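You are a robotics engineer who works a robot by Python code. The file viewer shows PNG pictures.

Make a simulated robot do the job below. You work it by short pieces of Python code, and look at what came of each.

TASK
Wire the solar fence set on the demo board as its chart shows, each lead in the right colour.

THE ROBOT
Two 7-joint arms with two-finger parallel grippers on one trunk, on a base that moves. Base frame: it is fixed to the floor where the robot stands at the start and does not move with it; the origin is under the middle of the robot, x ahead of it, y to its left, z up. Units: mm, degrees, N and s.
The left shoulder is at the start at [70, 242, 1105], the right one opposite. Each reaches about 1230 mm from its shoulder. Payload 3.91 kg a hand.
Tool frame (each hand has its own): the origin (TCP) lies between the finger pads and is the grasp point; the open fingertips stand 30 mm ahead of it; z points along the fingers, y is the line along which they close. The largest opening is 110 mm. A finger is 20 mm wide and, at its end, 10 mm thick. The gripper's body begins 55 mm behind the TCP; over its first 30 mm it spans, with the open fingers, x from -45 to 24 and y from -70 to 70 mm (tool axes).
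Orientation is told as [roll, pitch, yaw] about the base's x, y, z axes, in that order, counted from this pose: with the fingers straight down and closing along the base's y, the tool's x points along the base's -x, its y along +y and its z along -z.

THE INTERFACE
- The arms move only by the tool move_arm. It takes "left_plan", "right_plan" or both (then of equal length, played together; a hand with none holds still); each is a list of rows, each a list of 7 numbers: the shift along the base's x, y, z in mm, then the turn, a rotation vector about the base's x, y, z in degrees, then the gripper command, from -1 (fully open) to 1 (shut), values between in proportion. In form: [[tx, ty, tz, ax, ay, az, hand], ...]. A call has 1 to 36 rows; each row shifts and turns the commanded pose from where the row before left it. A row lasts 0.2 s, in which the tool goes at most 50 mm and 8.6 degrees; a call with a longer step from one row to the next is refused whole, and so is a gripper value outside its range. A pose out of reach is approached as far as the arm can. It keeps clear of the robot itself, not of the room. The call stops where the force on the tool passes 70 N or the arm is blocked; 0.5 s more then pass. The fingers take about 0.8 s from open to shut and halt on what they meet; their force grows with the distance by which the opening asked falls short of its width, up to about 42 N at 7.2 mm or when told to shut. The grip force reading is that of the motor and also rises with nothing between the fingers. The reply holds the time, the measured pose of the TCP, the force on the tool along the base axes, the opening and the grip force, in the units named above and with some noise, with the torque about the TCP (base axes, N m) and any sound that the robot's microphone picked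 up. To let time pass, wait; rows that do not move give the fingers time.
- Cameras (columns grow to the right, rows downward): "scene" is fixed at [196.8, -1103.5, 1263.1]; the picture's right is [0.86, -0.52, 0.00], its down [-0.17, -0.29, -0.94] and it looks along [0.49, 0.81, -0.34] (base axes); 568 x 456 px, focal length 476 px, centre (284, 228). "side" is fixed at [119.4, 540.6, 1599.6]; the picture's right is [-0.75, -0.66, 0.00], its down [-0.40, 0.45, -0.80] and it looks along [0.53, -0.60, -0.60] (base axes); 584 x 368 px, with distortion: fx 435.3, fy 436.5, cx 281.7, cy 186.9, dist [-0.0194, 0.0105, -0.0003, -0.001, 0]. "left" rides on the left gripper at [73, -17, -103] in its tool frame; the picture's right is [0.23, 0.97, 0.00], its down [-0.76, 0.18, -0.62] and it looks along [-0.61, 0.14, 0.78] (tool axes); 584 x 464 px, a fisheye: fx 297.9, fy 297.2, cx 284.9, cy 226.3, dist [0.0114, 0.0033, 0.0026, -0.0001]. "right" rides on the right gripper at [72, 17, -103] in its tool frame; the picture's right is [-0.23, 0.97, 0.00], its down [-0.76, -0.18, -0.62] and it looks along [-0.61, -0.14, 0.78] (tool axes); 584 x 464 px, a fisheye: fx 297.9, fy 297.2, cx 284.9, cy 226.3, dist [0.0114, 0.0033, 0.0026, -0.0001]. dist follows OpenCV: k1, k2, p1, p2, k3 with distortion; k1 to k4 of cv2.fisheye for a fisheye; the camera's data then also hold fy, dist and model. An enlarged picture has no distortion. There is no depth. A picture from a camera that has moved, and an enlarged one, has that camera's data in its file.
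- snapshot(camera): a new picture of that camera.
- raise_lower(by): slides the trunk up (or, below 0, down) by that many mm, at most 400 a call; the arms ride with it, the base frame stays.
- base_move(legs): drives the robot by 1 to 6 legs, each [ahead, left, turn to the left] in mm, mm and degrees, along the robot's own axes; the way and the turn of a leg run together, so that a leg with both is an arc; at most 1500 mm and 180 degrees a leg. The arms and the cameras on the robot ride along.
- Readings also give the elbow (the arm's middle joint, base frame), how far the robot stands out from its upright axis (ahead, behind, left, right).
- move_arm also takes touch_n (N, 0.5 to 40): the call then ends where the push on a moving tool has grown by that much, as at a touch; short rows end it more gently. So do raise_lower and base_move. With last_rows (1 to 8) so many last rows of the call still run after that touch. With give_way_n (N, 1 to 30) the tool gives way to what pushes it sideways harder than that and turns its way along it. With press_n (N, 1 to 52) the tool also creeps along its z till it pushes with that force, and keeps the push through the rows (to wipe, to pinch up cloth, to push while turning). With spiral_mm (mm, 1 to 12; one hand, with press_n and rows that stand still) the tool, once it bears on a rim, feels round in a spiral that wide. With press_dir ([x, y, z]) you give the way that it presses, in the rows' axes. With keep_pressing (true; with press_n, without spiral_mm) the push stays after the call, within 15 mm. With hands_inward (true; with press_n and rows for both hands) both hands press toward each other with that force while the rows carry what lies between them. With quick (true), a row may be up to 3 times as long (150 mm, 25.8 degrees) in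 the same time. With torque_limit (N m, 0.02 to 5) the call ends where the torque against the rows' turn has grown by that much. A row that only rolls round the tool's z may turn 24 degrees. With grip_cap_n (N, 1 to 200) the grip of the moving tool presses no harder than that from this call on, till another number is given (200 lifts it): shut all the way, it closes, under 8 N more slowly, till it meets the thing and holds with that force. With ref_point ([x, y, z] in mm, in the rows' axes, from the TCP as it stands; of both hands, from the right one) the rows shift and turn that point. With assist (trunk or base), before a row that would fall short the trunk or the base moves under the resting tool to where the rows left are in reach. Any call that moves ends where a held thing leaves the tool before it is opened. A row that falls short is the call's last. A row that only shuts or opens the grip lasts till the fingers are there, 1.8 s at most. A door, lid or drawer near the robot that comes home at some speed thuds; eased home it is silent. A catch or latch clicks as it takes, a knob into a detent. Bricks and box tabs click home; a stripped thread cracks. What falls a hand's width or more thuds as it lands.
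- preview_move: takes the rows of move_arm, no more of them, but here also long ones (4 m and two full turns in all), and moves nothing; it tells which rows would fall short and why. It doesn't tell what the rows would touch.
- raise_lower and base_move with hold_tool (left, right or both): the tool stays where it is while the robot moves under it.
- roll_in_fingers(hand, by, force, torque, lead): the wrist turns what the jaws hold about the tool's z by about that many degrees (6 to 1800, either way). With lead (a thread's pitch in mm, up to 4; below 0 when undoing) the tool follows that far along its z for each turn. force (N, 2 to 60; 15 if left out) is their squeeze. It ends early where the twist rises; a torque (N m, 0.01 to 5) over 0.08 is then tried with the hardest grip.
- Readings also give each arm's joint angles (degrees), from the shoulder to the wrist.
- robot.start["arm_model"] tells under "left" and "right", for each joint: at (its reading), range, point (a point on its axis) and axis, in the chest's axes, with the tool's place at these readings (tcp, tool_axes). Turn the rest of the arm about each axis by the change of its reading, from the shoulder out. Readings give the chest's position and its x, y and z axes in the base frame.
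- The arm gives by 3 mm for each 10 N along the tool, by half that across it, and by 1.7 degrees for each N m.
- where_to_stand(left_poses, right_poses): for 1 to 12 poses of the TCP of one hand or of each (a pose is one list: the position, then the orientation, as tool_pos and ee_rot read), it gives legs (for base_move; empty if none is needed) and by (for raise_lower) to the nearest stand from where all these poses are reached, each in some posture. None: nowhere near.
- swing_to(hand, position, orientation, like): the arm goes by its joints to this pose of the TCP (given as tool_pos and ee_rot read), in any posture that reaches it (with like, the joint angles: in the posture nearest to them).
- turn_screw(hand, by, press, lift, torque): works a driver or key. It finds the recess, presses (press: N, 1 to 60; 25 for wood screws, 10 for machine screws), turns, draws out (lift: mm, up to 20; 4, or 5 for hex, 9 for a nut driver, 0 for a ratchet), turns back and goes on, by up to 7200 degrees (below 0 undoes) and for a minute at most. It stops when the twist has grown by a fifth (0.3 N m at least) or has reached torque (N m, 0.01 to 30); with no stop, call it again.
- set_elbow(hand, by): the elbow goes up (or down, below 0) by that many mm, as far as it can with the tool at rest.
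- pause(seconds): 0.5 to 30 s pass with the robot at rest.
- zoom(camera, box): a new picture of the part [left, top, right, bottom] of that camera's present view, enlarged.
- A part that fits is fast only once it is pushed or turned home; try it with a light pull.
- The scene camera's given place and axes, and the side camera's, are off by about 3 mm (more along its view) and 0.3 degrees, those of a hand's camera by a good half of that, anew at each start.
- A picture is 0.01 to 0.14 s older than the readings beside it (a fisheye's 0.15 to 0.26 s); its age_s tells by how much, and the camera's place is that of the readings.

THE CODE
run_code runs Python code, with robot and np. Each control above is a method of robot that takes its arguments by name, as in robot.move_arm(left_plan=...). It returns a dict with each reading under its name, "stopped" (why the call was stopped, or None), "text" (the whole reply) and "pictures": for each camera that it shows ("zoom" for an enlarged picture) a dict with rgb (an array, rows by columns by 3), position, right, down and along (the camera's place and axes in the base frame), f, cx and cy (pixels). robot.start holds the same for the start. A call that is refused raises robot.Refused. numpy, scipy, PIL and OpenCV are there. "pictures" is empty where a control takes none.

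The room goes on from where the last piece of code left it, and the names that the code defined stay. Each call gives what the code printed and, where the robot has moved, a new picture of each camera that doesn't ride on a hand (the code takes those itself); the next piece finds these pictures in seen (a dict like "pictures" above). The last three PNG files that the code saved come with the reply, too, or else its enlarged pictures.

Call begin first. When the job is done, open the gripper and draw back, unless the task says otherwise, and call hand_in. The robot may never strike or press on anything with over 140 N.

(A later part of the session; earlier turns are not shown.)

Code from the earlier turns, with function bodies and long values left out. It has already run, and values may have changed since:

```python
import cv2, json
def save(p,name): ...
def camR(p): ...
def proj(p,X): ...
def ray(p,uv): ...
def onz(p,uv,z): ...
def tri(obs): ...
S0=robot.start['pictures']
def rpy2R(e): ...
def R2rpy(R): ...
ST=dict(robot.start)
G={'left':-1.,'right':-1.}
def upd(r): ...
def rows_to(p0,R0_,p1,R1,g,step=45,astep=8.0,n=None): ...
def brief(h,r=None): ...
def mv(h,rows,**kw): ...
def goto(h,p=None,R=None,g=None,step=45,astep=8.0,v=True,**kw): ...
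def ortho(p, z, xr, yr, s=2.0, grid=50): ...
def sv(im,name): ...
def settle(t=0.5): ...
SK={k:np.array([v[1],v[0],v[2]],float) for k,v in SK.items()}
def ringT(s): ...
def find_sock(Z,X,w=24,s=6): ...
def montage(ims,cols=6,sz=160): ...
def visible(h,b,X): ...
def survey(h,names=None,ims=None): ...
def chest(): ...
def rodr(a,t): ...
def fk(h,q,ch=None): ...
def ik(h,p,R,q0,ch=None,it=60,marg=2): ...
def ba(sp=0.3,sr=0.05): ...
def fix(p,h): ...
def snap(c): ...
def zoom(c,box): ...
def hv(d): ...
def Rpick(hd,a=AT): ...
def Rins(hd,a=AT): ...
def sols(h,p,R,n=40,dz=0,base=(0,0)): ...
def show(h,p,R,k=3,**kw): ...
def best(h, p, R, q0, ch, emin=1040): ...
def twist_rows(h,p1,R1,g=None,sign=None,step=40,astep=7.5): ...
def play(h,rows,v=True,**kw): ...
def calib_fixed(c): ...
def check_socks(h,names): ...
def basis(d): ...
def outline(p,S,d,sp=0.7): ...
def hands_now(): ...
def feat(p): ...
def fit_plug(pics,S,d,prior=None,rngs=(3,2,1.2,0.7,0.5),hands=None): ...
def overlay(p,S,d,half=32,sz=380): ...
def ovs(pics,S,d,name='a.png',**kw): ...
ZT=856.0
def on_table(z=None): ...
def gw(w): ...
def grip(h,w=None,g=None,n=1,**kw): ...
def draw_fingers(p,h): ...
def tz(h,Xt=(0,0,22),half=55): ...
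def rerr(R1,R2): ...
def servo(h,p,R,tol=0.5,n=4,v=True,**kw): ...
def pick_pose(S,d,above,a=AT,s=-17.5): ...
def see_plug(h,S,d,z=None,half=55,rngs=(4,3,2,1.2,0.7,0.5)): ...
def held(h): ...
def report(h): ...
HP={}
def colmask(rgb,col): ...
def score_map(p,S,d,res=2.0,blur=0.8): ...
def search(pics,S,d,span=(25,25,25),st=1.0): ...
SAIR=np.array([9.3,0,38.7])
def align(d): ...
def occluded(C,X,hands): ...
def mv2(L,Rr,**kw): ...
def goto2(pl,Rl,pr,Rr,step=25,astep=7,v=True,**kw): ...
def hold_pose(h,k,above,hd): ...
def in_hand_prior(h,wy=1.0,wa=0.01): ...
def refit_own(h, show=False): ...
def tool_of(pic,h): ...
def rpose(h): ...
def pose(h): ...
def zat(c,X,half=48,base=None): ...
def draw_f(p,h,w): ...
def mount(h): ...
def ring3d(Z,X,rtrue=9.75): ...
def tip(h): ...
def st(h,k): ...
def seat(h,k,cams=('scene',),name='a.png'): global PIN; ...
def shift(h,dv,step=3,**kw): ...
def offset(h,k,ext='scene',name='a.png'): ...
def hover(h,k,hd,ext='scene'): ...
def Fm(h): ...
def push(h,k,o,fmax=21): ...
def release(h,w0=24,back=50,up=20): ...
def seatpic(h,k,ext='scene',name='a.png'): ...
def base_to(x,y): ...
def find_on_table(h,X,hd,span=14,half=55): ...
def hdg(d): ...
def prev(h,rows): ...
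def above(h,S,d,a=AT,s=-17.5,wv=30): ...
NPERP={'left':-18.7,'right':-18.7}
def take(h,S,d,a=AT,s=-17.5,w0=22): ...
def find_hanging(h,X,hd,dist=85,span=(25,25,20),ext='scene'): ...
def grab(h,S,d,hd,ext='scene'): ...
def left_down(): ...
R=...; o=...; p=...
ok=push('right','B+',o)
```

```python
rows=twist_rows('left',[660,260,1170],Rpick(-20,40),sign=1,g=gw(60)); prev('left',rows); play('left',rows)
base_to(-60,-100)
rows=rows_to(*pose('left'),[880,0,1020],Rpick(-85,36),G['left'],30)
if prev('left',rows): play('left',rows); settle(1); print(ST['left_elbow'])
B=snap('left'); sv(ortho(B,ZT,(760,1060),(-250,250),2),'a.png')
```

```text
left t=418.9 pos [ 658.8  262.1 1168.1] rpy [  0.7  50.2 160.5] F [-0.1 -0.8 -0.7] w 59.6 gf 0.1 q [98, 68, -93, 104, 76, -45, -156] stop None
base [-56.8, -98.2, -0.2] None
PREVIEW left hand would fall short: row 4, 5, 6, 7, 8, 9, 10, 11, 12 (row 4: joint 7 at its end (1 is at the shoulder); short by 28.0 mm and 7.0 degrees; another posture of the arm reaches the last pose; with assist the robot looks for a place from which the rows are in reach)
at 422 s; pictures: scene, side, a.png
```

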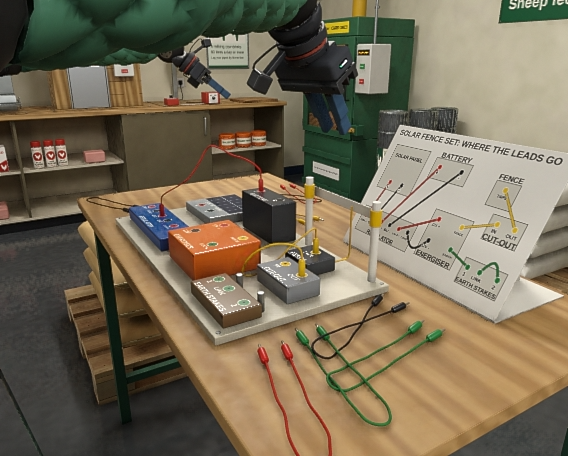

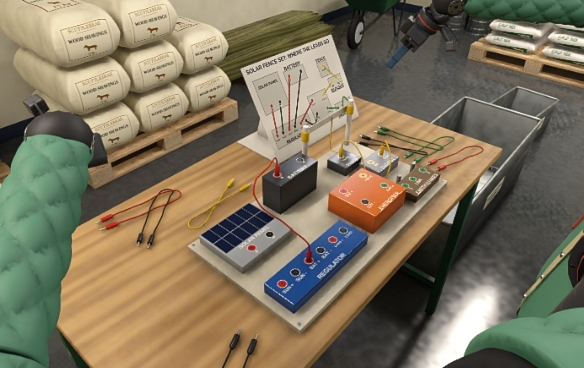

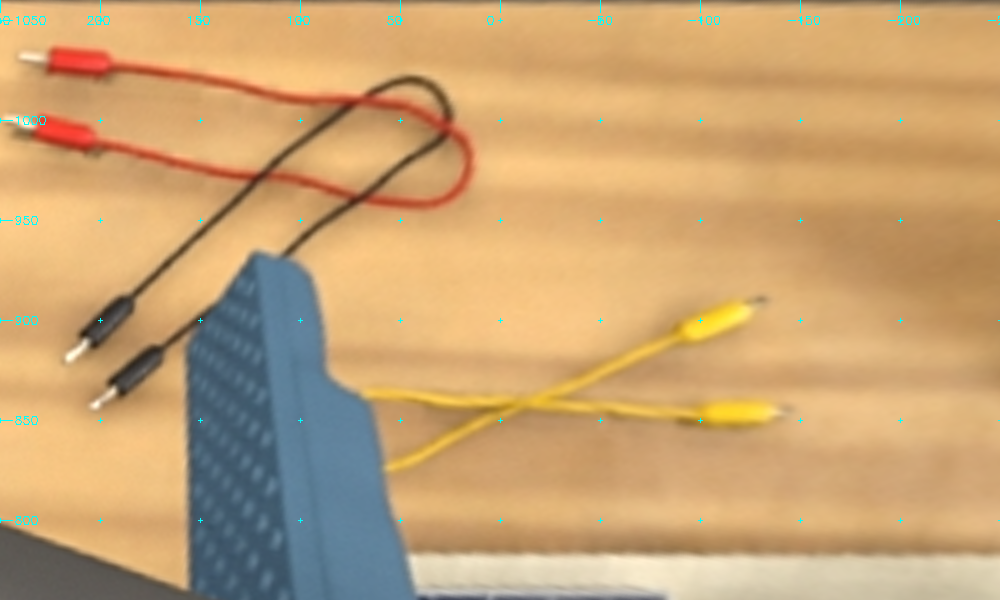

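```python
def swing(h,p,R,seed):
    q,e=ik(h,np.array(p,float),R,seed); print('like',np.round(q),round(e,2),fk(h,q)[2][3])
    r=upd(robot.swing_to(hand=h,position=list(map(float,p)),orientation=R2rpy(R).tolist(),like=q.tolist())); brief(h); print(ST[h+'_elbow']); return r
S=np.array([905,-122,ZT]); d=hv(-68)
for ab in (0,150):
    p,R=pick_pose(S,d,ab); show('left',p.round(),R,k=5)
```

```text
left [891. -87. 875.] [ -0.  57. 112.] 16
   m54 [71, 31, -88, 77, -67, 29, -45] [ 474.  396. 1082.]
   m54 [68, 31, -83, 77, -72, 32, -43] [ 467.  394. 1060.]
   m39 [73, 31, -91, 77, 116, -28, 133] [ 478.  396. 1095.]
   m38 [72, 31, -90, 77, 115, -28, 134] [ 477.  396. 1090.]
   m36 [85, 29, -111, 77, -32, 19, -67] [ 504.  381. 1181.]
left [ 891.  -87. 1025.] [ -0.  57. 112.] 14
   m57 [78, 34, -83, 83, -73, 36, -32] [ 479.  416. 1144.]
   m51 [61, 28, -56, 83, -93, 53, -30] [ 458.  375. 1018.]
   m30 [87, 34, -97, 83, 120, -29, 142] [ 488.  416. 1207.]
   m30 [86, 34, -96, 83, 119, -30, 142] [ 487.  416. 1203.]
   m24 [96, 32, -111, 83, 140, -23, 130] [ 495.  403. 1272.]
at 422 s; pictures: none, as the robot has not moved
```

```python
goto('left',[860,150,1150],Rpick(-25,36),step=30)
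p,R=pick_pose(S,d,200); swing('left',p+[0,30,0],R,[85,31,-95,80,-60,28,-50])
p,R=pick_pose(S,d,70); rows=rows_to(*pose('left'),p,R,gw(50),20)
if prev('left',rows): play('left',rows); settle(1); print(ST['left_elbow'])
S,d,Zp=find_on_table('left',S,-68,span=10)
S,d,Zp=above('left',S,d); ovs([Zp],S,d,'b.png',sz=300)
```

```text
left t=424.0 pos [ 858.6  148.1 1147.5] rpy [ -0.4  54.  154.7] F [ 0.   0.2 -1.3] w 59.6 gf 0.0 q [94, 55, -92, 104, 62, -43, -142] stop None
like [ 90.  36. -97.  85. -57.  32. -39.] 0.06 [ 475.41  437.4  1236.95]
left t=428.6 pos [ 892.3  -58.3 1075.5] rpy [  0.1  57.2 112.1] F [-1.   0.7 -0.1] w 59.6 gf 0.1 q [92, 37, -97, 86, -57, 32, -38] stop None
[468.0, 443.3, 1236.0]
left t=430.5 pos [890.6 -89.3 942.4] rpy [ -0.2  56.8 111.8] F [-1.3  0.1  0. ] w 50.4 gf 0.1 q [82, 34, -97, 82, -60, 26, -42] stop None
[481.4, 413.5, 1165.3]
plug [ 901.19 -118.1   856.  ] hd -67.2 score 0.59 [(136, 0.88)]
left t=433.8 pos [885.4 -85.4 895.1] rpy [  0.6  56.8 113.4] F [0.1 0.5 0.2] w 30.5 gf 0.0 q [79, 33, -98, 81, -60, 23, -45] stop None
plug [ 902.15 -118.21  856.  ] hd -67.2 [(134, 0.92)]
at 435 s; pictures: scene, side, b.png
```

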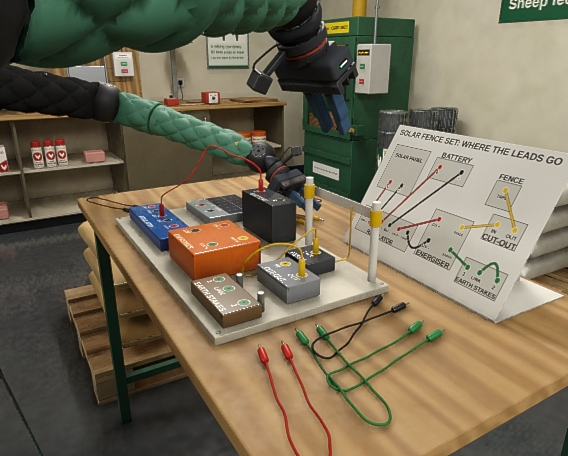

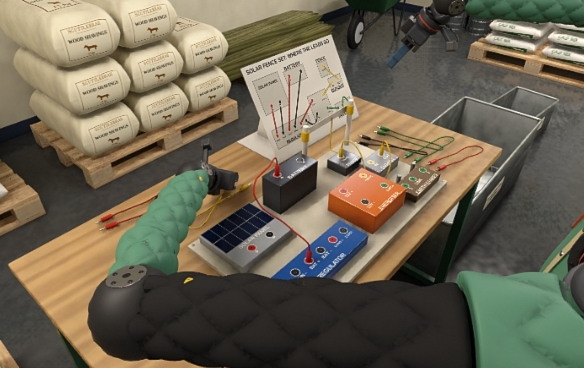

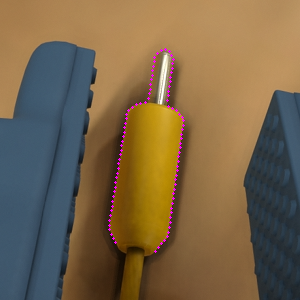

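```python
ok=take('left',S,d); print(ok)
if ok:
    goto('left',[880,20,1150],Rpick(-67),step=15); goto('left',[880,60,1400],Rpick(-67,25),step=15)
    swing('left',[860,150,1500],Rpick(-10,20),[110,45,-90,90,50,-55,-125])
```

```text
touch True C1 [ 894.27 -101.42  849.54] [ 0.    0.04 -0.1 ]
grip 10.3 41.9 [-0.22  0.28  0.05]
own [ 3.58  0.23 41.66] [ 0.54 -0.    0.84] [(40, 0.68)]
True
left t=446.7 pos [ 878.    20.4 1149.9] rpy [ -0.3  56.9 112.8] F [-0.1 -1.2 -0.2] w 10.3 gf 42.0 q [95, 44, -94, 90, -57, 38, -37] stop None
left t=451.3 pos [ 878.1   57.4 1400.1] rpy [ -0.6  65.3 112.3] F [ 0.3 -0.4 -0.2] w 10.3 gf 42.3 q [104, 45, -85, 84, -48, 48, -36] stop None
like [ 114.   49.  -87.   97.   60.  -56. -130.] 0.06 [ 366.96  529.37 1395.84]
Traceback (most recent call last):
  File "code56", line 5, in <module>
    swing('left',[860,150,1500],Rpick(-10,20),[110,45,-90,90,50,-55,-125])
    ~~~~~^^^^^^^^^^^^^^^^^^^^^^^^^^^^^^^^^^^^^^^^^^^^^^^^^^^^^^^^^^^^^^^^^
  File "code54", line 4, in swing
    r=upd(robot.swing_to(hand=h,position=list(map(float,p)),orientation=R2rpy(R).tolist(),like=q.tolist())); brief(h); print(ST[h+'_elbow']); return r
          ~~~~~~~~~~~~~~^^^^^^^^^^^^^^^^^^^^^^^^^^^^^^^^^^^^^^^^^^^^^^^^^^^^^^^^^^^^^^^^^^^^^^^^^^^^^^^^^^
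Refused: it found no way there; nothing moved
at 452 s; pictures: scene, side, a.png
```

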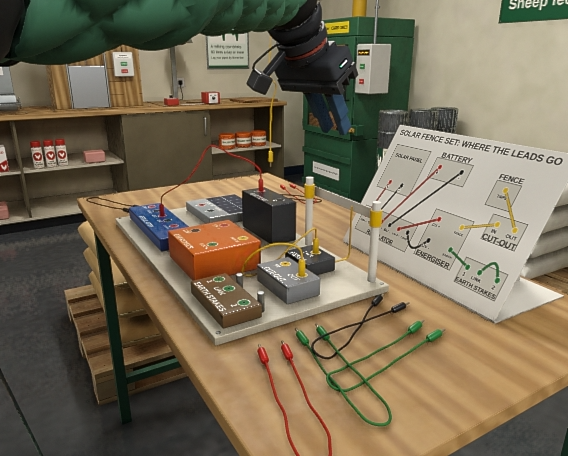

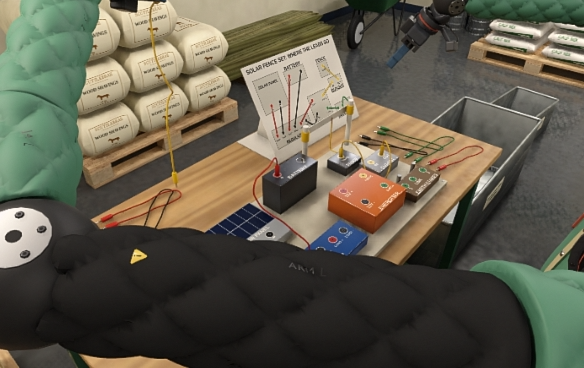

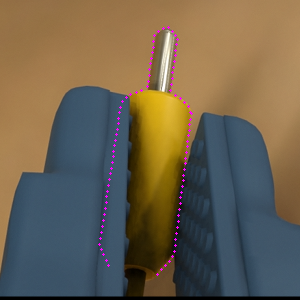

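```python
def swing_q(h,q,go=True):
    q=np.array(q,float); P,Q,pts,_=fk(h,q); print('to',P,R2rpy(Q),'z',Q[:,2])
    if go:
        r=upd(robot.swing_to(hand=h,position=P.tolist(),orientation=R2rpy(Q).tolist(),like=q.tolist())); brief(h)
for q in ([108,47,-85,84,-20,18,-68],[112,50,-85,88,20,-18,-100]): swing_q('left',q,False)
swing_q('left',[108,47,-85,84,-20,18,-68]); swing_q('left',[112,50,-85,88,20,-18,-100])
```

```text
to [ 885.47   90.31 1563.53] [-127.02   74.34   -1.24] z [ 0.56 -0.81  0.16]
to [ 898.83  188.24 1638.26] [172.59  70.77 -30.53] z [ 0.87 -0.36  0.33]
to [ 885.47   90.31 1563.53] [-127.02   74.34   -1.24] z [ 0.56 -0.81  0.16]
left t=454.3 pos [ 885.    90.1 1562.8] rpy [-126.4   74.5   -0.4] F [ 0.3 -0.1 -0.2] w 10.4 gf 41.5 q [110, 48, -87, 86, -18, 17, -69] stop None
to [ 898.36  188.32 1639.29] [172.57  70.76 -30.54] z [ 0.87 -0.36  0.33]
left t=457.0 pos [ 897.7  188.7 1639.5] rpy [172.4  70.9 -30.7] F [-0.4  0.3 -0.5] w 10.4 gf 41.6 q [115, 51, -88, 89, 19, -18, -97] stop None
at 457 s; pictures: scene, side
```

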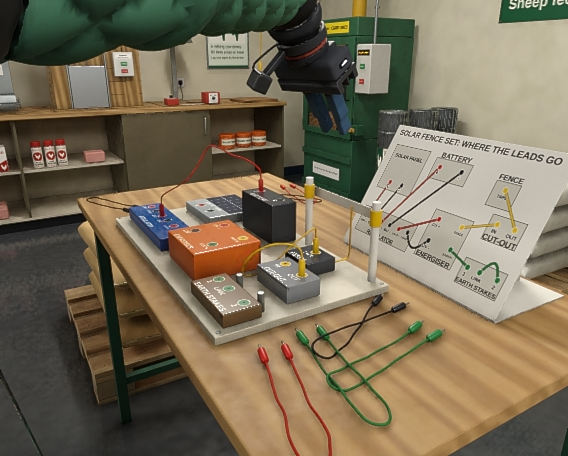

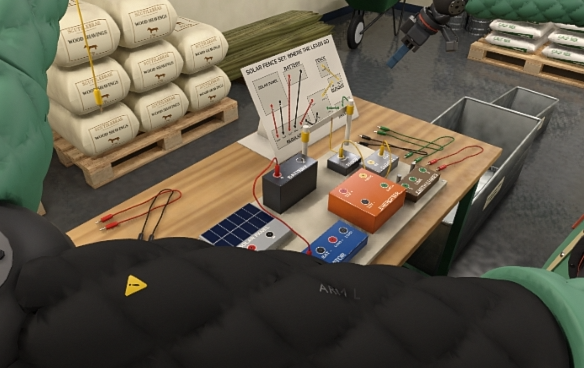

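```python
goto('left',[860,120,1580],Rpick(-15,20),step=15)
base_to(-220,-150)
goto('right',[470,-480,1180],Rins(20),v=False)
goto('left',[665,-240,1560],Rpick(-20,20),step=12); print(ST['left_elbow'])
S,d,q=find_hanging('right',np.array([645,-232,1133.]),20,span=(30,30,25))
```

```text
left t=460.2 pos [ 859.6  116.4 1580.9] rpy [ -0.7  69.8 163.9] F [ 0.2 -0.3  0.2] w 10.4 gf 42.1 q [143, 41, -121, 91, 83, -38, -133] stop None
base [-221.1, -143.4, -0.2] None
left t=470.3 pos [ 664.1 -240.3 1558.1] rpy [  0.2  69.9 160. ] F [-0.6  1.2 -0.1] w 10.4 gf 42.4 q [140, 19, -116, 89, 74, -40, -109] stop None
[198.2, 237.9, 1628.9]
hanging [ 641.08 -226.52 1136.37] [ 0.  0. -1.] score 0.57 [(137, 0.77), (150, 0.9)]
at 477 s; pictures: scene, side, b.png
```

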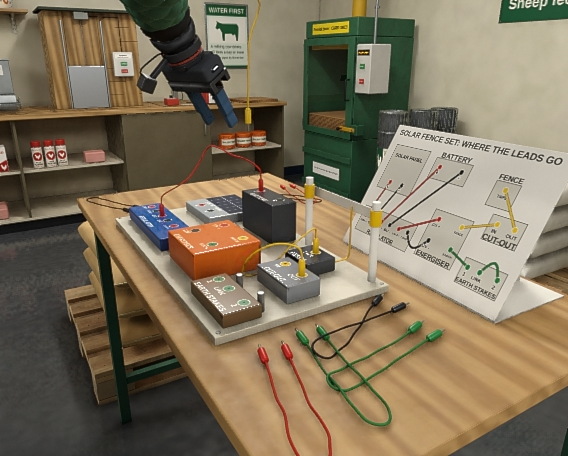

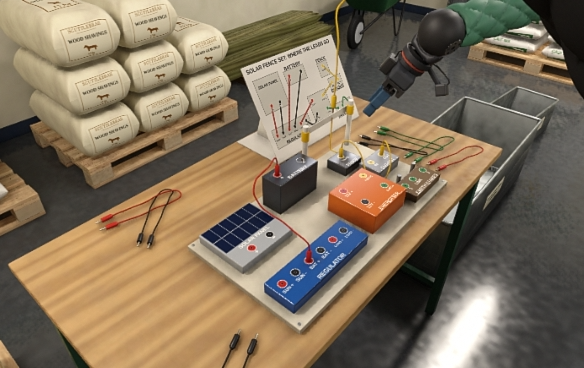

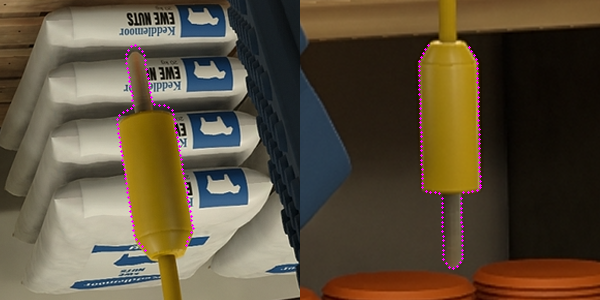

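```python
ok=grab('right',S,d,20)
def left_down(y=-160,z=1230):
    goto2([640,y,z+210],None,[600,y-170,z-30],Rins(20),v=False)
    goto2([610,y,z+20],Rpick(-20,45),[590,y-270,z-10],Rins(20),v=False)
    play('left',twist_rows('left',[600,y,z],Rins(-20),sign=-1)); settle(1); print(ST['left_elbow'],ST['right_elbow'])
if ok:
    left_down()
    p,R=hold_pose('right','IN',75,10)
    goto2([580,-170,1140],None,p,R,step=15); settle(1)
    sv(zat('right',SK['IN']+[0,0,25],half=110)['rgb'][::-1,::-1],'b.png'); sv(zoom('side',[300,80,440,200]),'c.png')
```

```text
seat [-6.96 -0.32 47.51] [0.54 0.   0.84] [(133, 0.95), (57, 0.86)]
  seat [10.13  0.87 39.02] [0.53 0.   0.85] [(131, 0.98), (125, 0.7)]
right held: shoulder [ 9.86  0.   39.52] a 32.2 side 0.0
grip 10.1 41.5
own [ 9.61 -0.08 39.11] [ 0.53 -0.    0.85] [(51, 1.0)]
left t=497.1 pos [ 602.7 -164.8 1229.9] rpy [  0.1 -32.8 -20.3] F [-0.1 -0.4  0.1] w 10.4 gf 42.5 q [124, 27, -116, 104, 89, -55, 59] stop None
[272.0, 309.0, 1500.9] [137.9, -826.1, 1370.1]
left t=501.7 pos [ 577.9 -169.4 1135.8] rpy [  0.1 -32.8 -20.4] F [-0.3  0.   0. ] w 10.4 gf 42.3 q [120, 26, -119, 110, 78, -52, 69] stop None
right t=501.7 pos [ 608.2 -409.5 1030.4] rpy [ -0.3 -32.2  10.3] F [ 0.  -0.3 -0.5] w 10.4 gf 42.4 q [104, 53, -112, 111, 66, -56, 57] stop None
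apart 263.0
at 503 s; pictures: scene, side, a.png, b.png, c.png
```

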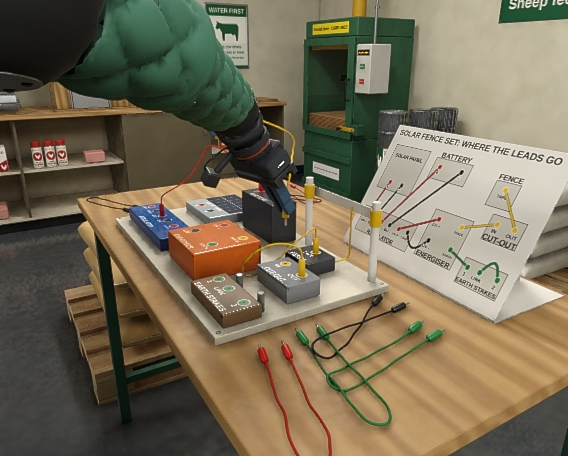

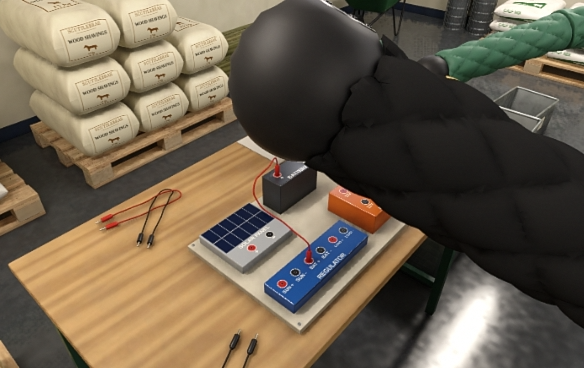

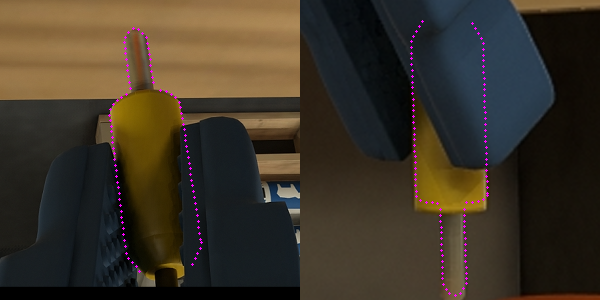

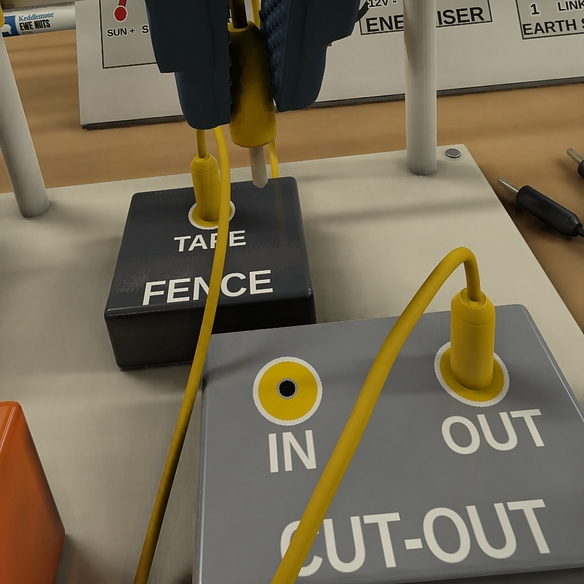

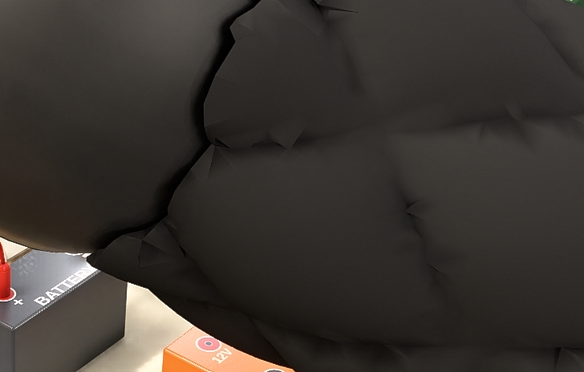

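```python
upd(robot.set_elbow(hand='left',by=-130)); print(ST['left_elbow'])
def hover(h,k,hd,ext='scene'):
    p,R=hold_pose(h,k,11,hd); r=goto(h,p,R,step=8,v=False,touch_n=6)
    if r['stopped']: print('STOP',r['stopped']); return None
    settle(1)
    for i in range(4):
        o=offset(h,k,ext)
        if np.hypot(*o[:2])<(0.5 if i<2 else 0.8) or i==3: break
        shift(h,[-o[0]*0.9,-o[1]*0.9,0]); settle()
    return o
o=hover('right','IN',10)
if o is not None and np.hypot(*o[:2])<0.9:
    ok=push('right','IN',o); print(ok)
    sv(snap('right')['rgb'][::-1,::-1],'b.png')
```

```text
[318.2, 345.1, 1353.3]
  own [-0.1  -0.13 11.37] ring 9.78 q 0.70 [(50, 0.94)] X3-SK [1.07 0.58 0.11]
  scene [ 0.13 -0.29 11.5 ] [-0.01 -0.   -1.  ] [(63, 0.95)]
  both [ 0.09 -0.13 11.29]
  depth 3.8 [-0.81  0.59  0.15] None
  depth 5.2 [ 0.26 -0.57  3.07] None
  depth 8.8 [ 1.3  -1.06  2.37] None
  depth 9.8 [ 0.15 -3.28  5.95] None
  depth 11.2 [-0.64 -3.27 10.18] None
  depth 15.4 [-0.22 -3.27  7.77] None
  depth 15.5 [-2.98 -3.26 13.89] None
  depth 15.4 [-3.56 -3.65 22.58] None
  eased: depth 16.3 [-0.54 -2.84  4.5 ]
True
at 523 s; pictures: scene, side, a.png, b.png
```

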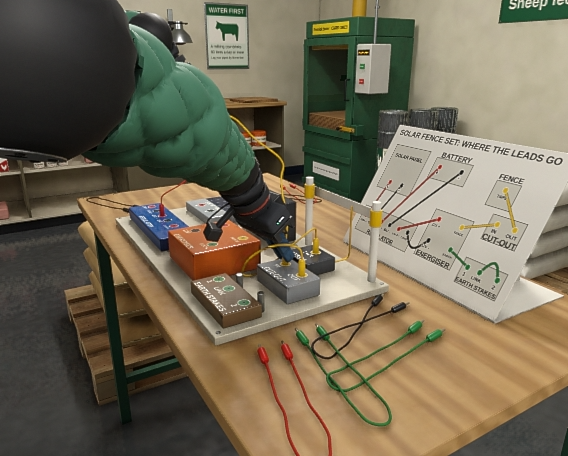

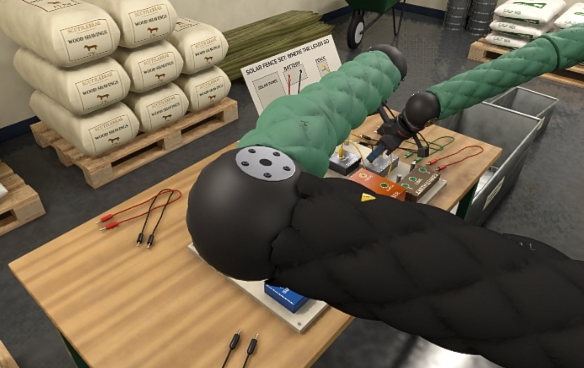

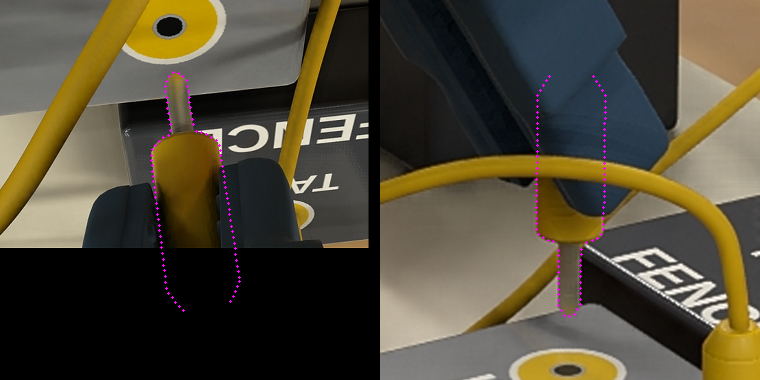

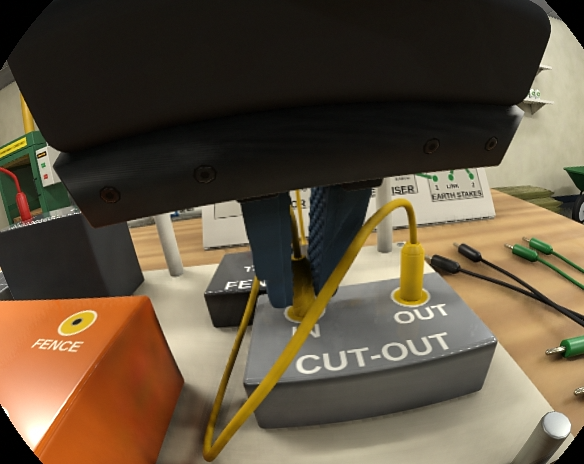

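```python
release('right',back=32,up=45); seatpic('right','IN',name='b.png')
goto('right',[540,-470,1090],Rins(10),step=15,v=False,touch_n=6); print(ST['stopped'])
goto('right',[450,-700,1150],Rins(10),v=False)
p,R=hold_pose('left','EF',11,-20); goto('left',p+[30,10,70],R,step=15); goto('left',p+[15,0,25],R,step=10,v=False)
o=hover('left','EF',-20)
```

```text
released None [-0.13  0.17  0.35]
None
left t=539.1 pos [ 594.2 -288.2 1056.7] rpy [  0.  -33.2 -19.9] F [ 0.4  0.9 -1. ] w 10.4 gf 42.4 q [98, 19, -102, 100, 64, -66, 71] stop None
  own [ 0.04  4.21 10.46] ring 9.85 q 1.00 [(41, 1.0)] X3-SK [ 0.11 -0.5   0.85]
  scene [-0.55  4.73 11.07] [-0.01  0.01 -1.  ] [(79, 0.96)]
  both [-0.63  4.38 10.93]
  own [ 0.72 -0.38 10.11] ring 9.89 q 1.00 [(41, 1.0)] X3-SK [ 1.43 -0.29  1.39]
  scene [ 0.3   0.01 10.59] [-0.01  0.01 -1.  ] [(78, 0.99)]
  both [ 0.22 -0.25 10.46]
at 544 s; pictures: scene, side, b.png, a.png
```

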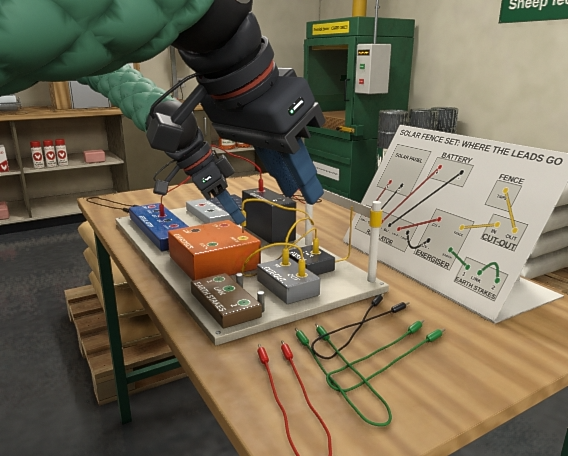

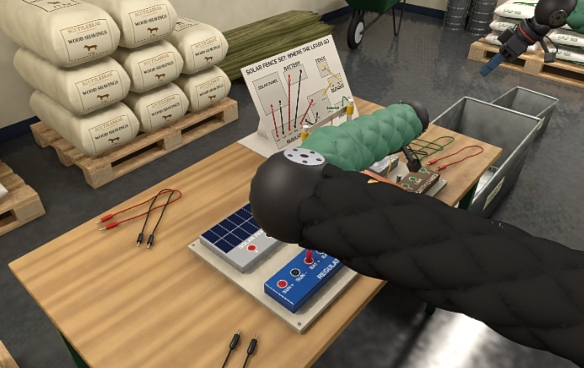

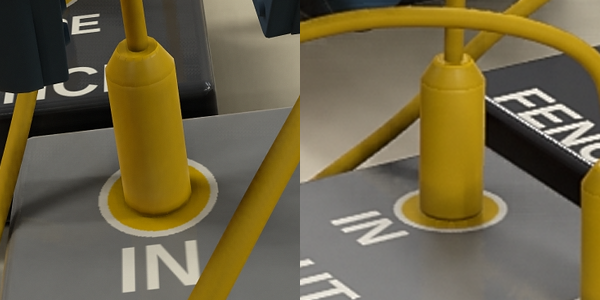

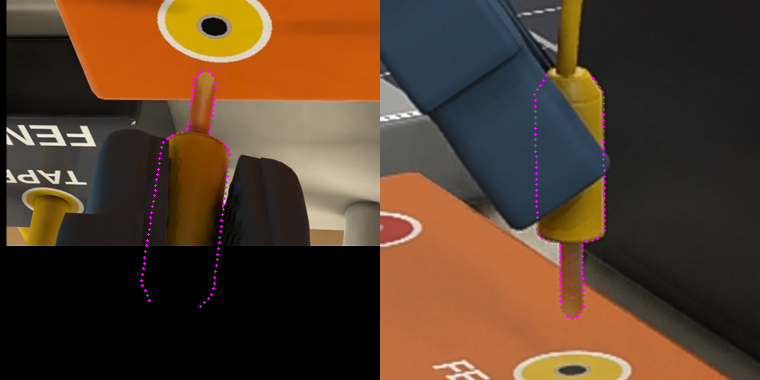

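```python
ok=push('left','EF',o); print(ok)
if ok:
    release('left'); seatpic('left','EF')
    goto('left',[470,-240,1150],Rins(-20),step=15,v=False,touch_n=6); print(ST['stopped'])
    goto('left',[450,100,1220],Rins(-20))
    rows=twist_rows('right',[560,-640,1050],Rpick(0,45),sign=-1,g=-1)
    if prev('right',rows): play('right',rows); settle(1); print(ST['right_elbow'])
    A=snap('right'); sv(ortho(A,ZT,(440,800),(-830,-500),2),'b.png')
    Zc=zat('right',[570,-640,855],half=75); sv(ortho(Zc,ZT,(490,670),(-730,-550),4.5,grid=0),'c.png')
```

```text
depth 5.0 [-2.3   0.57  2.29] None
  depth 8.3 [-2.07  0.29  2.45] None
  depth 10.6 [-1.16  0.88  3.71] None
  depth 12.2 [-0.66  1.66  7.43] None
  depth 13.9 [-0.98  1.61 10.73] None
  depth 16.8 [-0.9   1.57  8.89] None
  depth 16.6 [-1.37  1.83 15.73] None
  depth 17.4 [-1.33  2.65 22.44] None
  eased: depth 17.2 [-0.81  1.17  2.73]
True
released None [ 0.05  0.03 -0.41]
None
left t=573.7 pos [ 448.6  102.7 1219.8] rpy [ -0.1 -33.  -19.7] F [0.  0.  0.4] w 24.5 gf 0.0 q [112, 65, -96, 129, 82, -72, 47] stop None
right t=579.7 pos [ 560.6 -642.4 1048.8] rpy [ -0.3  45.3 179.6] F [-0.4  0.   0.8] w 109.7 gf 0.1 q [111, 76, -119, 115, 54, -47, -125] stop None
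[3.7, -908.0, 1277.5]
at 581 s; pictures: scene, side, a.png, b.png, c.png
```

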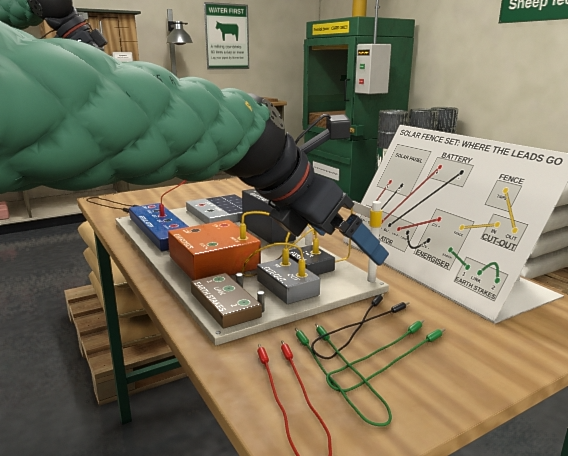

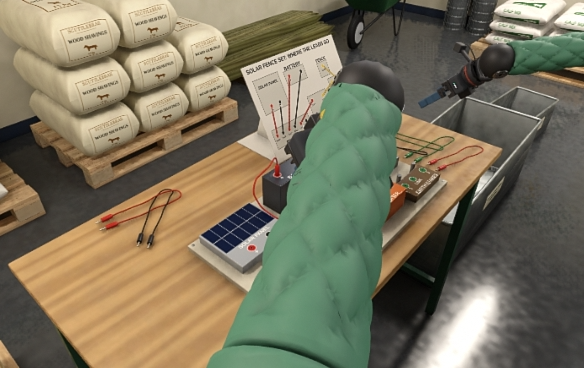

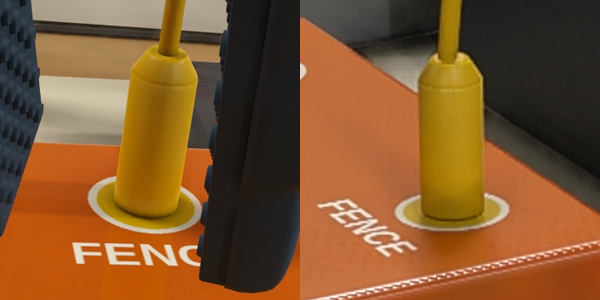

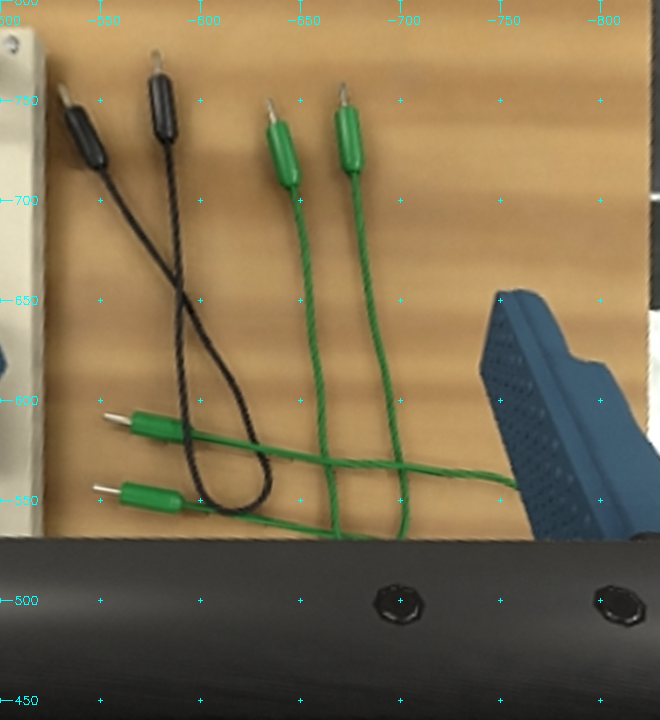

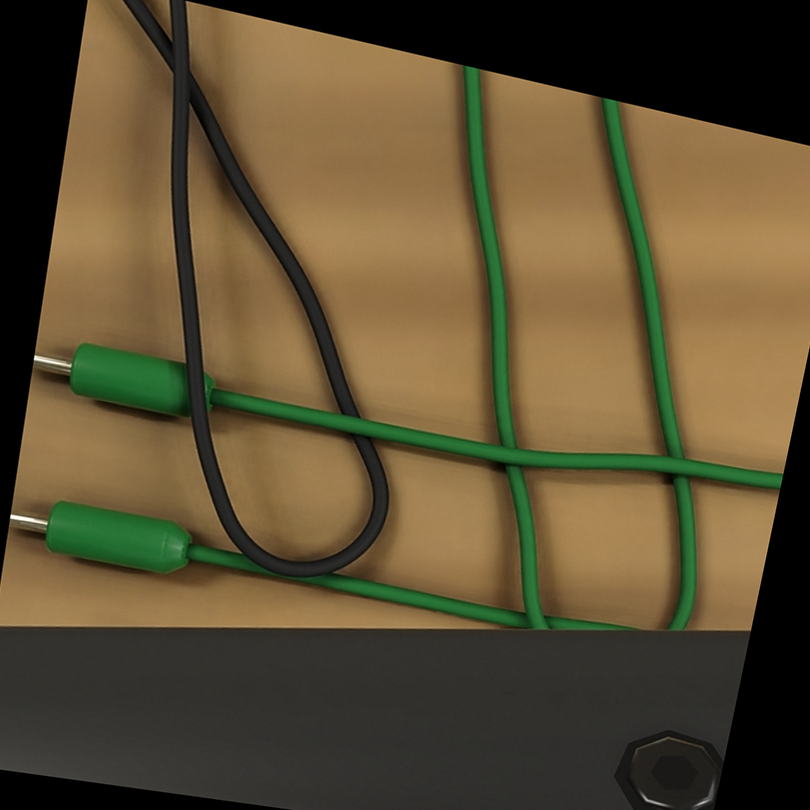

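```python
NPERP['right']=-19.4
S=np.array([762,-579.5,ZT]); d=hv(3)
p,R=pick_pose(S,d,70); rows=rows_to(*pose('right'),p,R,gw(50),20)
if prev('right',rows): play('right',rows); settle(1); print(ST['right_elbow'])
S,d,Zp=find_on_table('right',S,3,span=10)
S,d,Zp=above('right',S,d); ovs([Zp],S,d,'b.png',sz=300)
```

```text
right t=583.8 pos [ 722.9 -580.8  945. ] rpy [   0.5   56.7 -176.6] F [-0.4  0.5  0.4] w 50.6 gf 0.0 q [91, 58, -112, 95, 28, -32, -104] stop None
[159.2, -834.3, 1235.7]
plug [ 757.4  -580.64  856.  ] hd 6.8 score 0.47 [(137, 0.83)]
right t=588.0 pos [ 720.5 -582.8  894.5] rpy [  -0.2   56.9 -173.1] F [-0.3 -0.3 -0.5] w 30.5 gf 0.1 q [86, 58, -111, 92, 23, -26, -103] stop None
plug [ 758.37 -581.86  856.  ] hd 6.7 [(133, 0.82)]
at 589 s; pictures: scene, side, b.png
```

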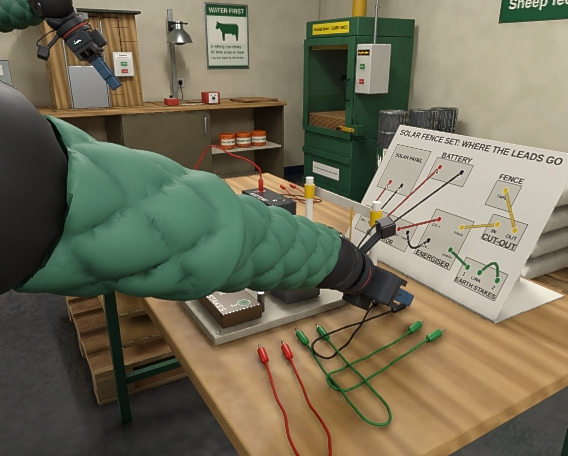

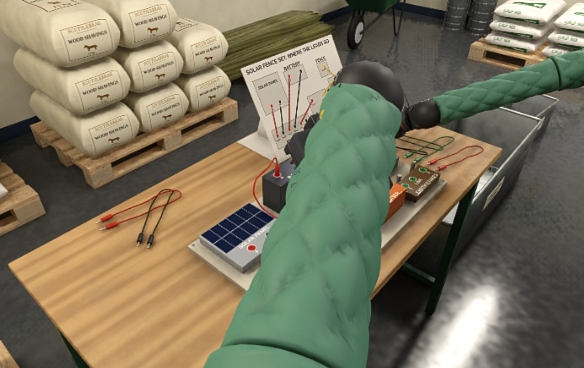

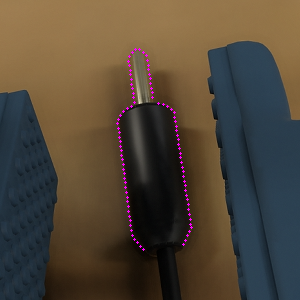

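```python
ok=take('right',S,d); print(ok)
if ok:
    goto('right',[640,-595,1040],Rpick(0),step=15,v=False)
    goto('right',[500,-600,1120],Rpick(0),step=12,v=False); ims=[zat('scene',[600,-610,870],half=75)['rgb']]
    goto('right',[500,-600,1220],Rpick(0),step=8,v=False); ims.append(zat('scene',[580,-610,880],half=75)['rgb'])
    goto('right',[530,-610,1330],Rpick(0),step=8); ims.append(zat('scene',[560,-610,890],half=75)['rgb'])
    sv(np.concatenate([cv2.resize(i,(400,320)) for i in ims],1),'b.png')
```

```text
touch True C1 [ 741.21 -581.28  850.66] [0.07 0.36 0.  ]
grip 10.3 41.6 [ 0.09 -0.23  0.11]
own [ 3.34 -0.26 40.74] [ 0.54 -0.    0.84] [(41, 0.63)]
True
right t=610.7 pos [ 530.7 -605.  1328.8] rpy [   0.5   56.8 -179.7] F [ 0.1 -0.5 -0.4] w 10.3 gf 41.8 q [120, 77, -99, 119, 65, -62, -132] stop None
at 611 s; pictures: scene, side, a.png, b.png
```

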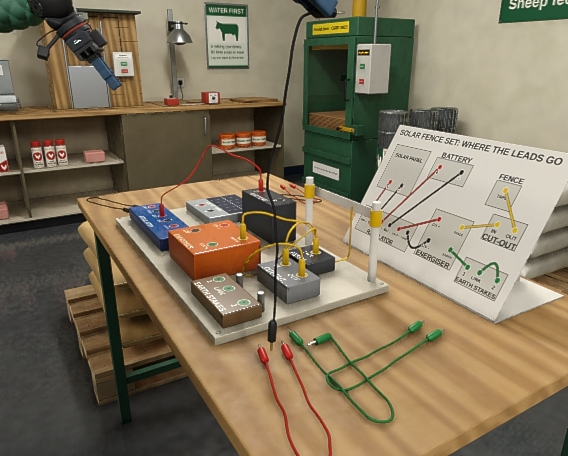

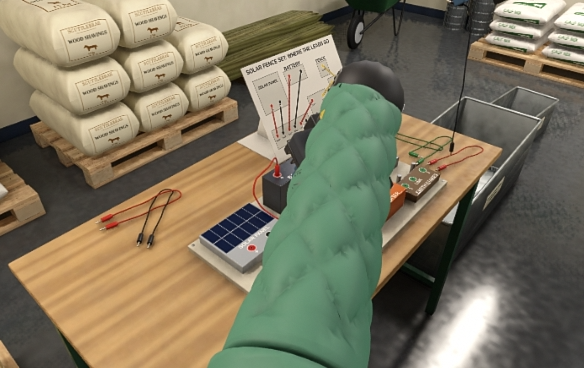

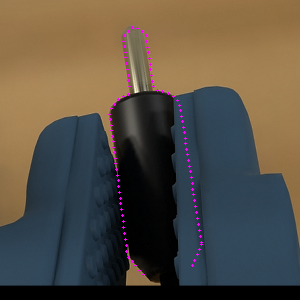

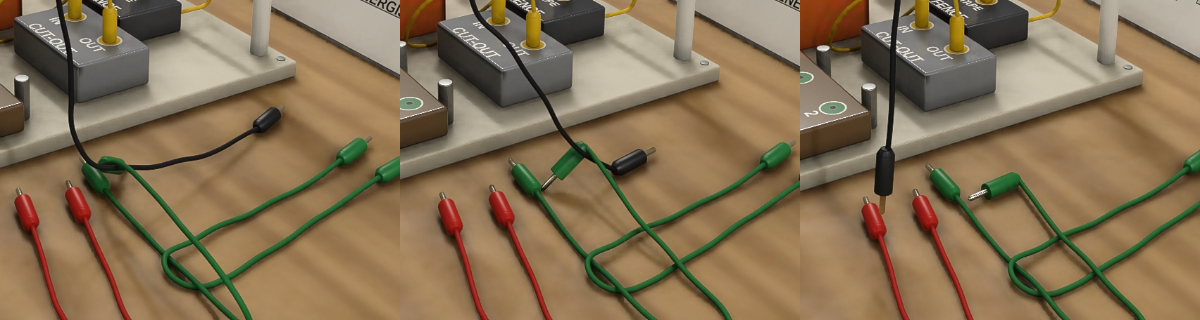

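```python
goto('right',[560,-560,1490],Rpick(10,20),step=15,v=False)
goto('right',[590,-380,1490],Rpick(15,20),step=12); print(ST['right_elbow'])
goto('left',[470,-200,1180],Rins(-20),v=False)
S,d,q=find_hanging('left',np.array([570,-385,1063.]),-20,span=(30,30,25))
```

```text
right t=621.2 pos [ 589.8 -378.3 1492.1] rpy [   0.1   70.1 -164.8] F [-0.4  0.7 -0.1] w 10.3 gf 41.7 q [124, 56, -94, 112, 64, -54, -126] stop None
[123.6, -816.5, 1420.1]
hanging [ 575.27 -393.35 1056.19] [-0.01 -0.01 -1.  ] score 0.52 [(136, 0.71), (143, 0.87)]
at 631 s; pictures: scene, side, b.png
```

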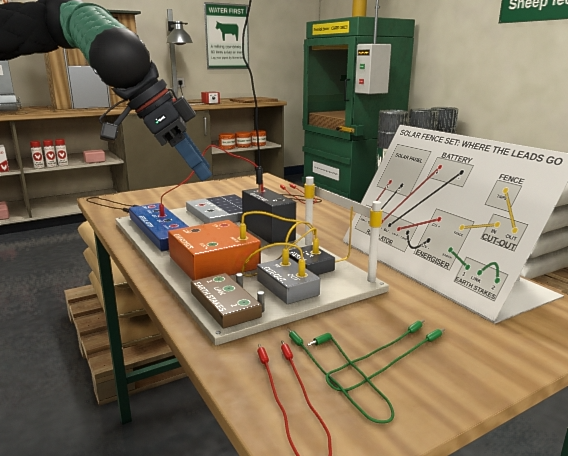

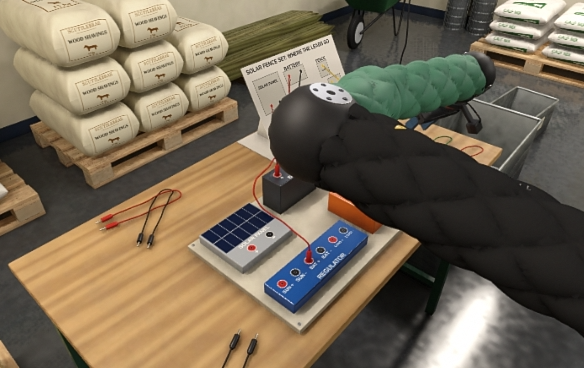

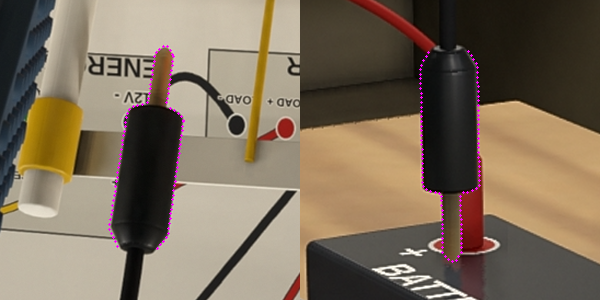

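```python
print('post top',tri([(S0['scene'],(310,179)),(S0['side'],(304.5,127))]))
ok=grab('left',S,d,-20)
def right_down(y=-440,z=1230):
    goto2([580,y+170,z-30],Rins(-20),[620,y,z+210],None,v=False)
    goto2([580,y+270,z-10],Rins(-20),[600,y,z+20],Rpick(20,45),v=False)
    play('right',twist_rows('right',[590,y,z],Rins(20),sign=1)); settle(1); print(ST['left_elbow'],ST['right_elbow'])
if ok:
    right_down()
    p,R=hold_pose('left','BAT-',11,-10)
    goto2(p+[-20,-20,170],R,[590,-320,1170],Rins(20),step=15,v=False)
    goto2(p+[0,0,40],R,[610,-290,1110],Rins(20),step=12,touch_n=6)
    o=hover('left','BAT-',-10)
```

```text
post top (array([ 759.51, -277.92, 1016.57]), [0.6, 0.5])
  seat [-5.32 -1.37 48.14] [0.54 0.   0.84] [(133, 0.49), (119, 0.78)]
POOR FIT
at 634 s; pictures: scene, side, a.png
```

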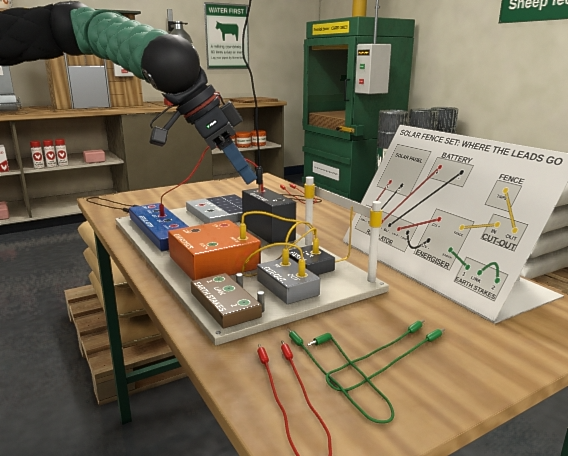

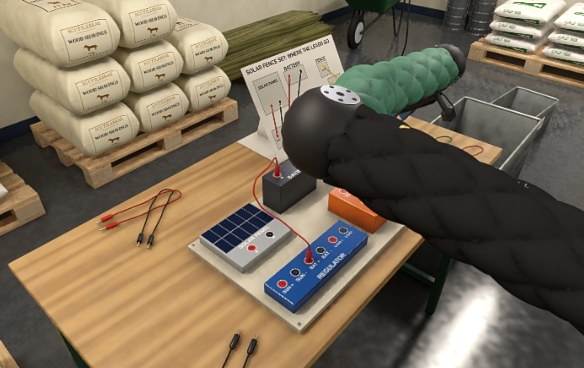

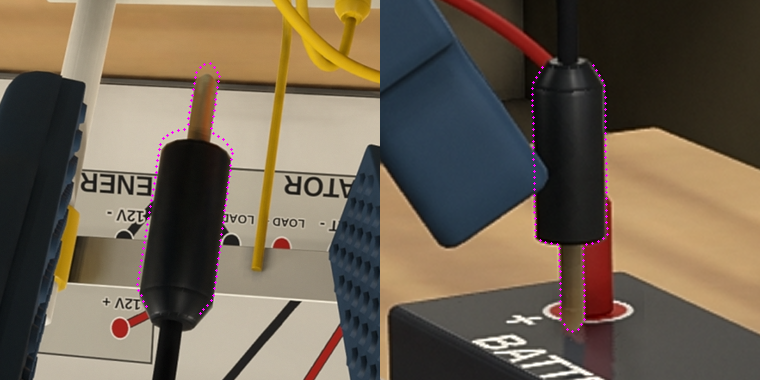

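```python
def grab(h,S,d,hd,ext='scene',approach=True):
    R=align(d)@Rins(hd)
    if approach: goto(h,S-R@SAIR-18*hv(hd),R,g=gw(40),step=15,v=False); settle(1)
    for i in range(4):
        Za=zat(h,S-8*d,half=70); Zb=zat(ext,S,half=40 if ext=='scene' else 32)
        S,d,q=fit_plug([Za,Zb],S,d); P,Q=pose(h); u=S-Za['position']; u/=np.linalg.norm(u)
        So,do,q2=fit_plug([Za],S,d,lambda S_,d_:[(S_-S)@u/0.25,*((d_-d)/0.002)],rngs=(3,2.5,2,1.2,0.7,0.5))
        e=(So-P)@Q-SAIR; print('  seat',(So-P)@Q,do@Q,'own-both',(So-S)@Q,q,q2)
        if q2[0][1]<0.65: print('POOR FIT'); ovs([Za,Zb],So,do); return False
        if np.linalg.norm(e)<1.4 or i==3: break
        shift(h,Q@e,step=8); settle(1)
    St=(So-P)@Q; dt=do@Q; St[1]=0; dt[1]=0; dt/=np.linalg.norm(dt); HP[h]=(St,dt); report(h)
    grip(h,17); grip(h,g=1,n=2); settle(); print('grip',ST[h+'_grip_width'],ST[h+'_grasp_force'])
    o='left' if h=='right' else 'right'; shift(o,[0,0,-40],step=10); settle()
    S1,d1=held(h); P,Q=pose(h); Za=zat(h,S1,half=60); Zb=zat(ext,S1,half=40 if ext=='scene' else 32); nn=np.cross(Q[:,1],d1)
    S2,d2,q=fit_plug([Za],S1,d1,lambda S,d:[(S-S1)@nn/0.02,(d-d1)@nn/0.001,(d@Q[:,1])/0.003,(S-P)@Q[:,1]/0.15],rngs=(2,1.2,0.7,0.5))
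    print('own',(S2-P)@Q,d2@Q,q); HP[h]=((S2-P)@Q,d2@Q); ovs([Za,Zb],S2,d2,'b.png',half=26,sz=300); return 9.5<ST[h+'_grip_width']<11.8
ok=grab('left',S,d,-20,approach=False)
if ok:
    right_down()
    p,R=hold_pose('left','BAT-',11,-10)
    goto2(p+[-20,-20,170],R,[590,-320,1170],Rins(20),step=15,v=False)
    goto2(p+[0,0,40],R,[610,-290,1110],Rins(20),step=12,touch_n=6)
    o=hover('left','BAT-',-10)
```

```text
seat [-6.92 -1.15 47.99] [0.54 0.   0.84] own-both [-1.59  0.22 -0.15] [(133, 0.5), (120, 0.77)] [(133, 0.74)]
  seat [ 8.58  0.13 39.88] [ 0.56 -0.01  0.83] own-both [-1.24  0.18  0.45] [(134, 0.78), (65, 0.85)] [(136, 0.95)]
left held: shoulder [ 8.58  0.   39.88] a 34.4 side 0.0
grip 10.5 42.2
own [ 9.    0.32 40.48] [0.56 0.   0.83] [(54, 0.93)]
right t=651.0 pos [ 590.4 -436.5 1230.9] rpy [  0.3 -33.   20. ] F [0.3 0.4 0.3] w 10.3 gf 41.9 q [111, 59, -98, 110, 86, -67, 33] stop None
[308.2, 340.9, 1376.1] [139.6, -832.7, 1342.4]
left t=661.8 pos [500.8 -30.6 999.4] rpy [ -0.3 -34.7  -9.9] F [-0.6  0.5 -0.4] w 10.5 gf 42.0 q [96, 46, -106, 125, 52, -68, 79] stop None
right t=661.8 pos [ 610.  -290.6 1109.9] rpy [ -0.8 -33.   20.2] F [-0.3  0.5 -0.7] w 10.3 gf 42.0 q [104, 45, -103, 110, 72, -61, 51] stop None
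apart 299.0
  own [-1.54  0.57 11.3 ] ring 9.88 q 1.00 [(52, 0.85)] X3-SK [1.54 0.52 1.18]
  scene [-2.43  1.22 12.34] [ 0.03 -0.01 -1.  ] [(73, 0.75)]
  own [-0.96 -0.37 10.87] ring 9.84 q 1.00 [(53, 0.85)] X3-SK [0.61 0.4  0.78]
  scene [-1.75  0.23 11.84] [ 0.03 -0.01 -1.  ] [(70, 0.99)]
  both [-1.88 -0.31 11.52]
  own [ 1.47 -0.05 11.6 ] ring 9.89 q 1.00 [(52, 0.9)] X3-SK [-0.22 -0.09  1.33]
  scene [ 0.84  0.5  12.55] [ 0.03 -0.01 -1.  ] [(70, 0.96)]
  both [ 0.67  0.   12.19]
at 667 s; pictures: scene, side, b.png, a.png
```

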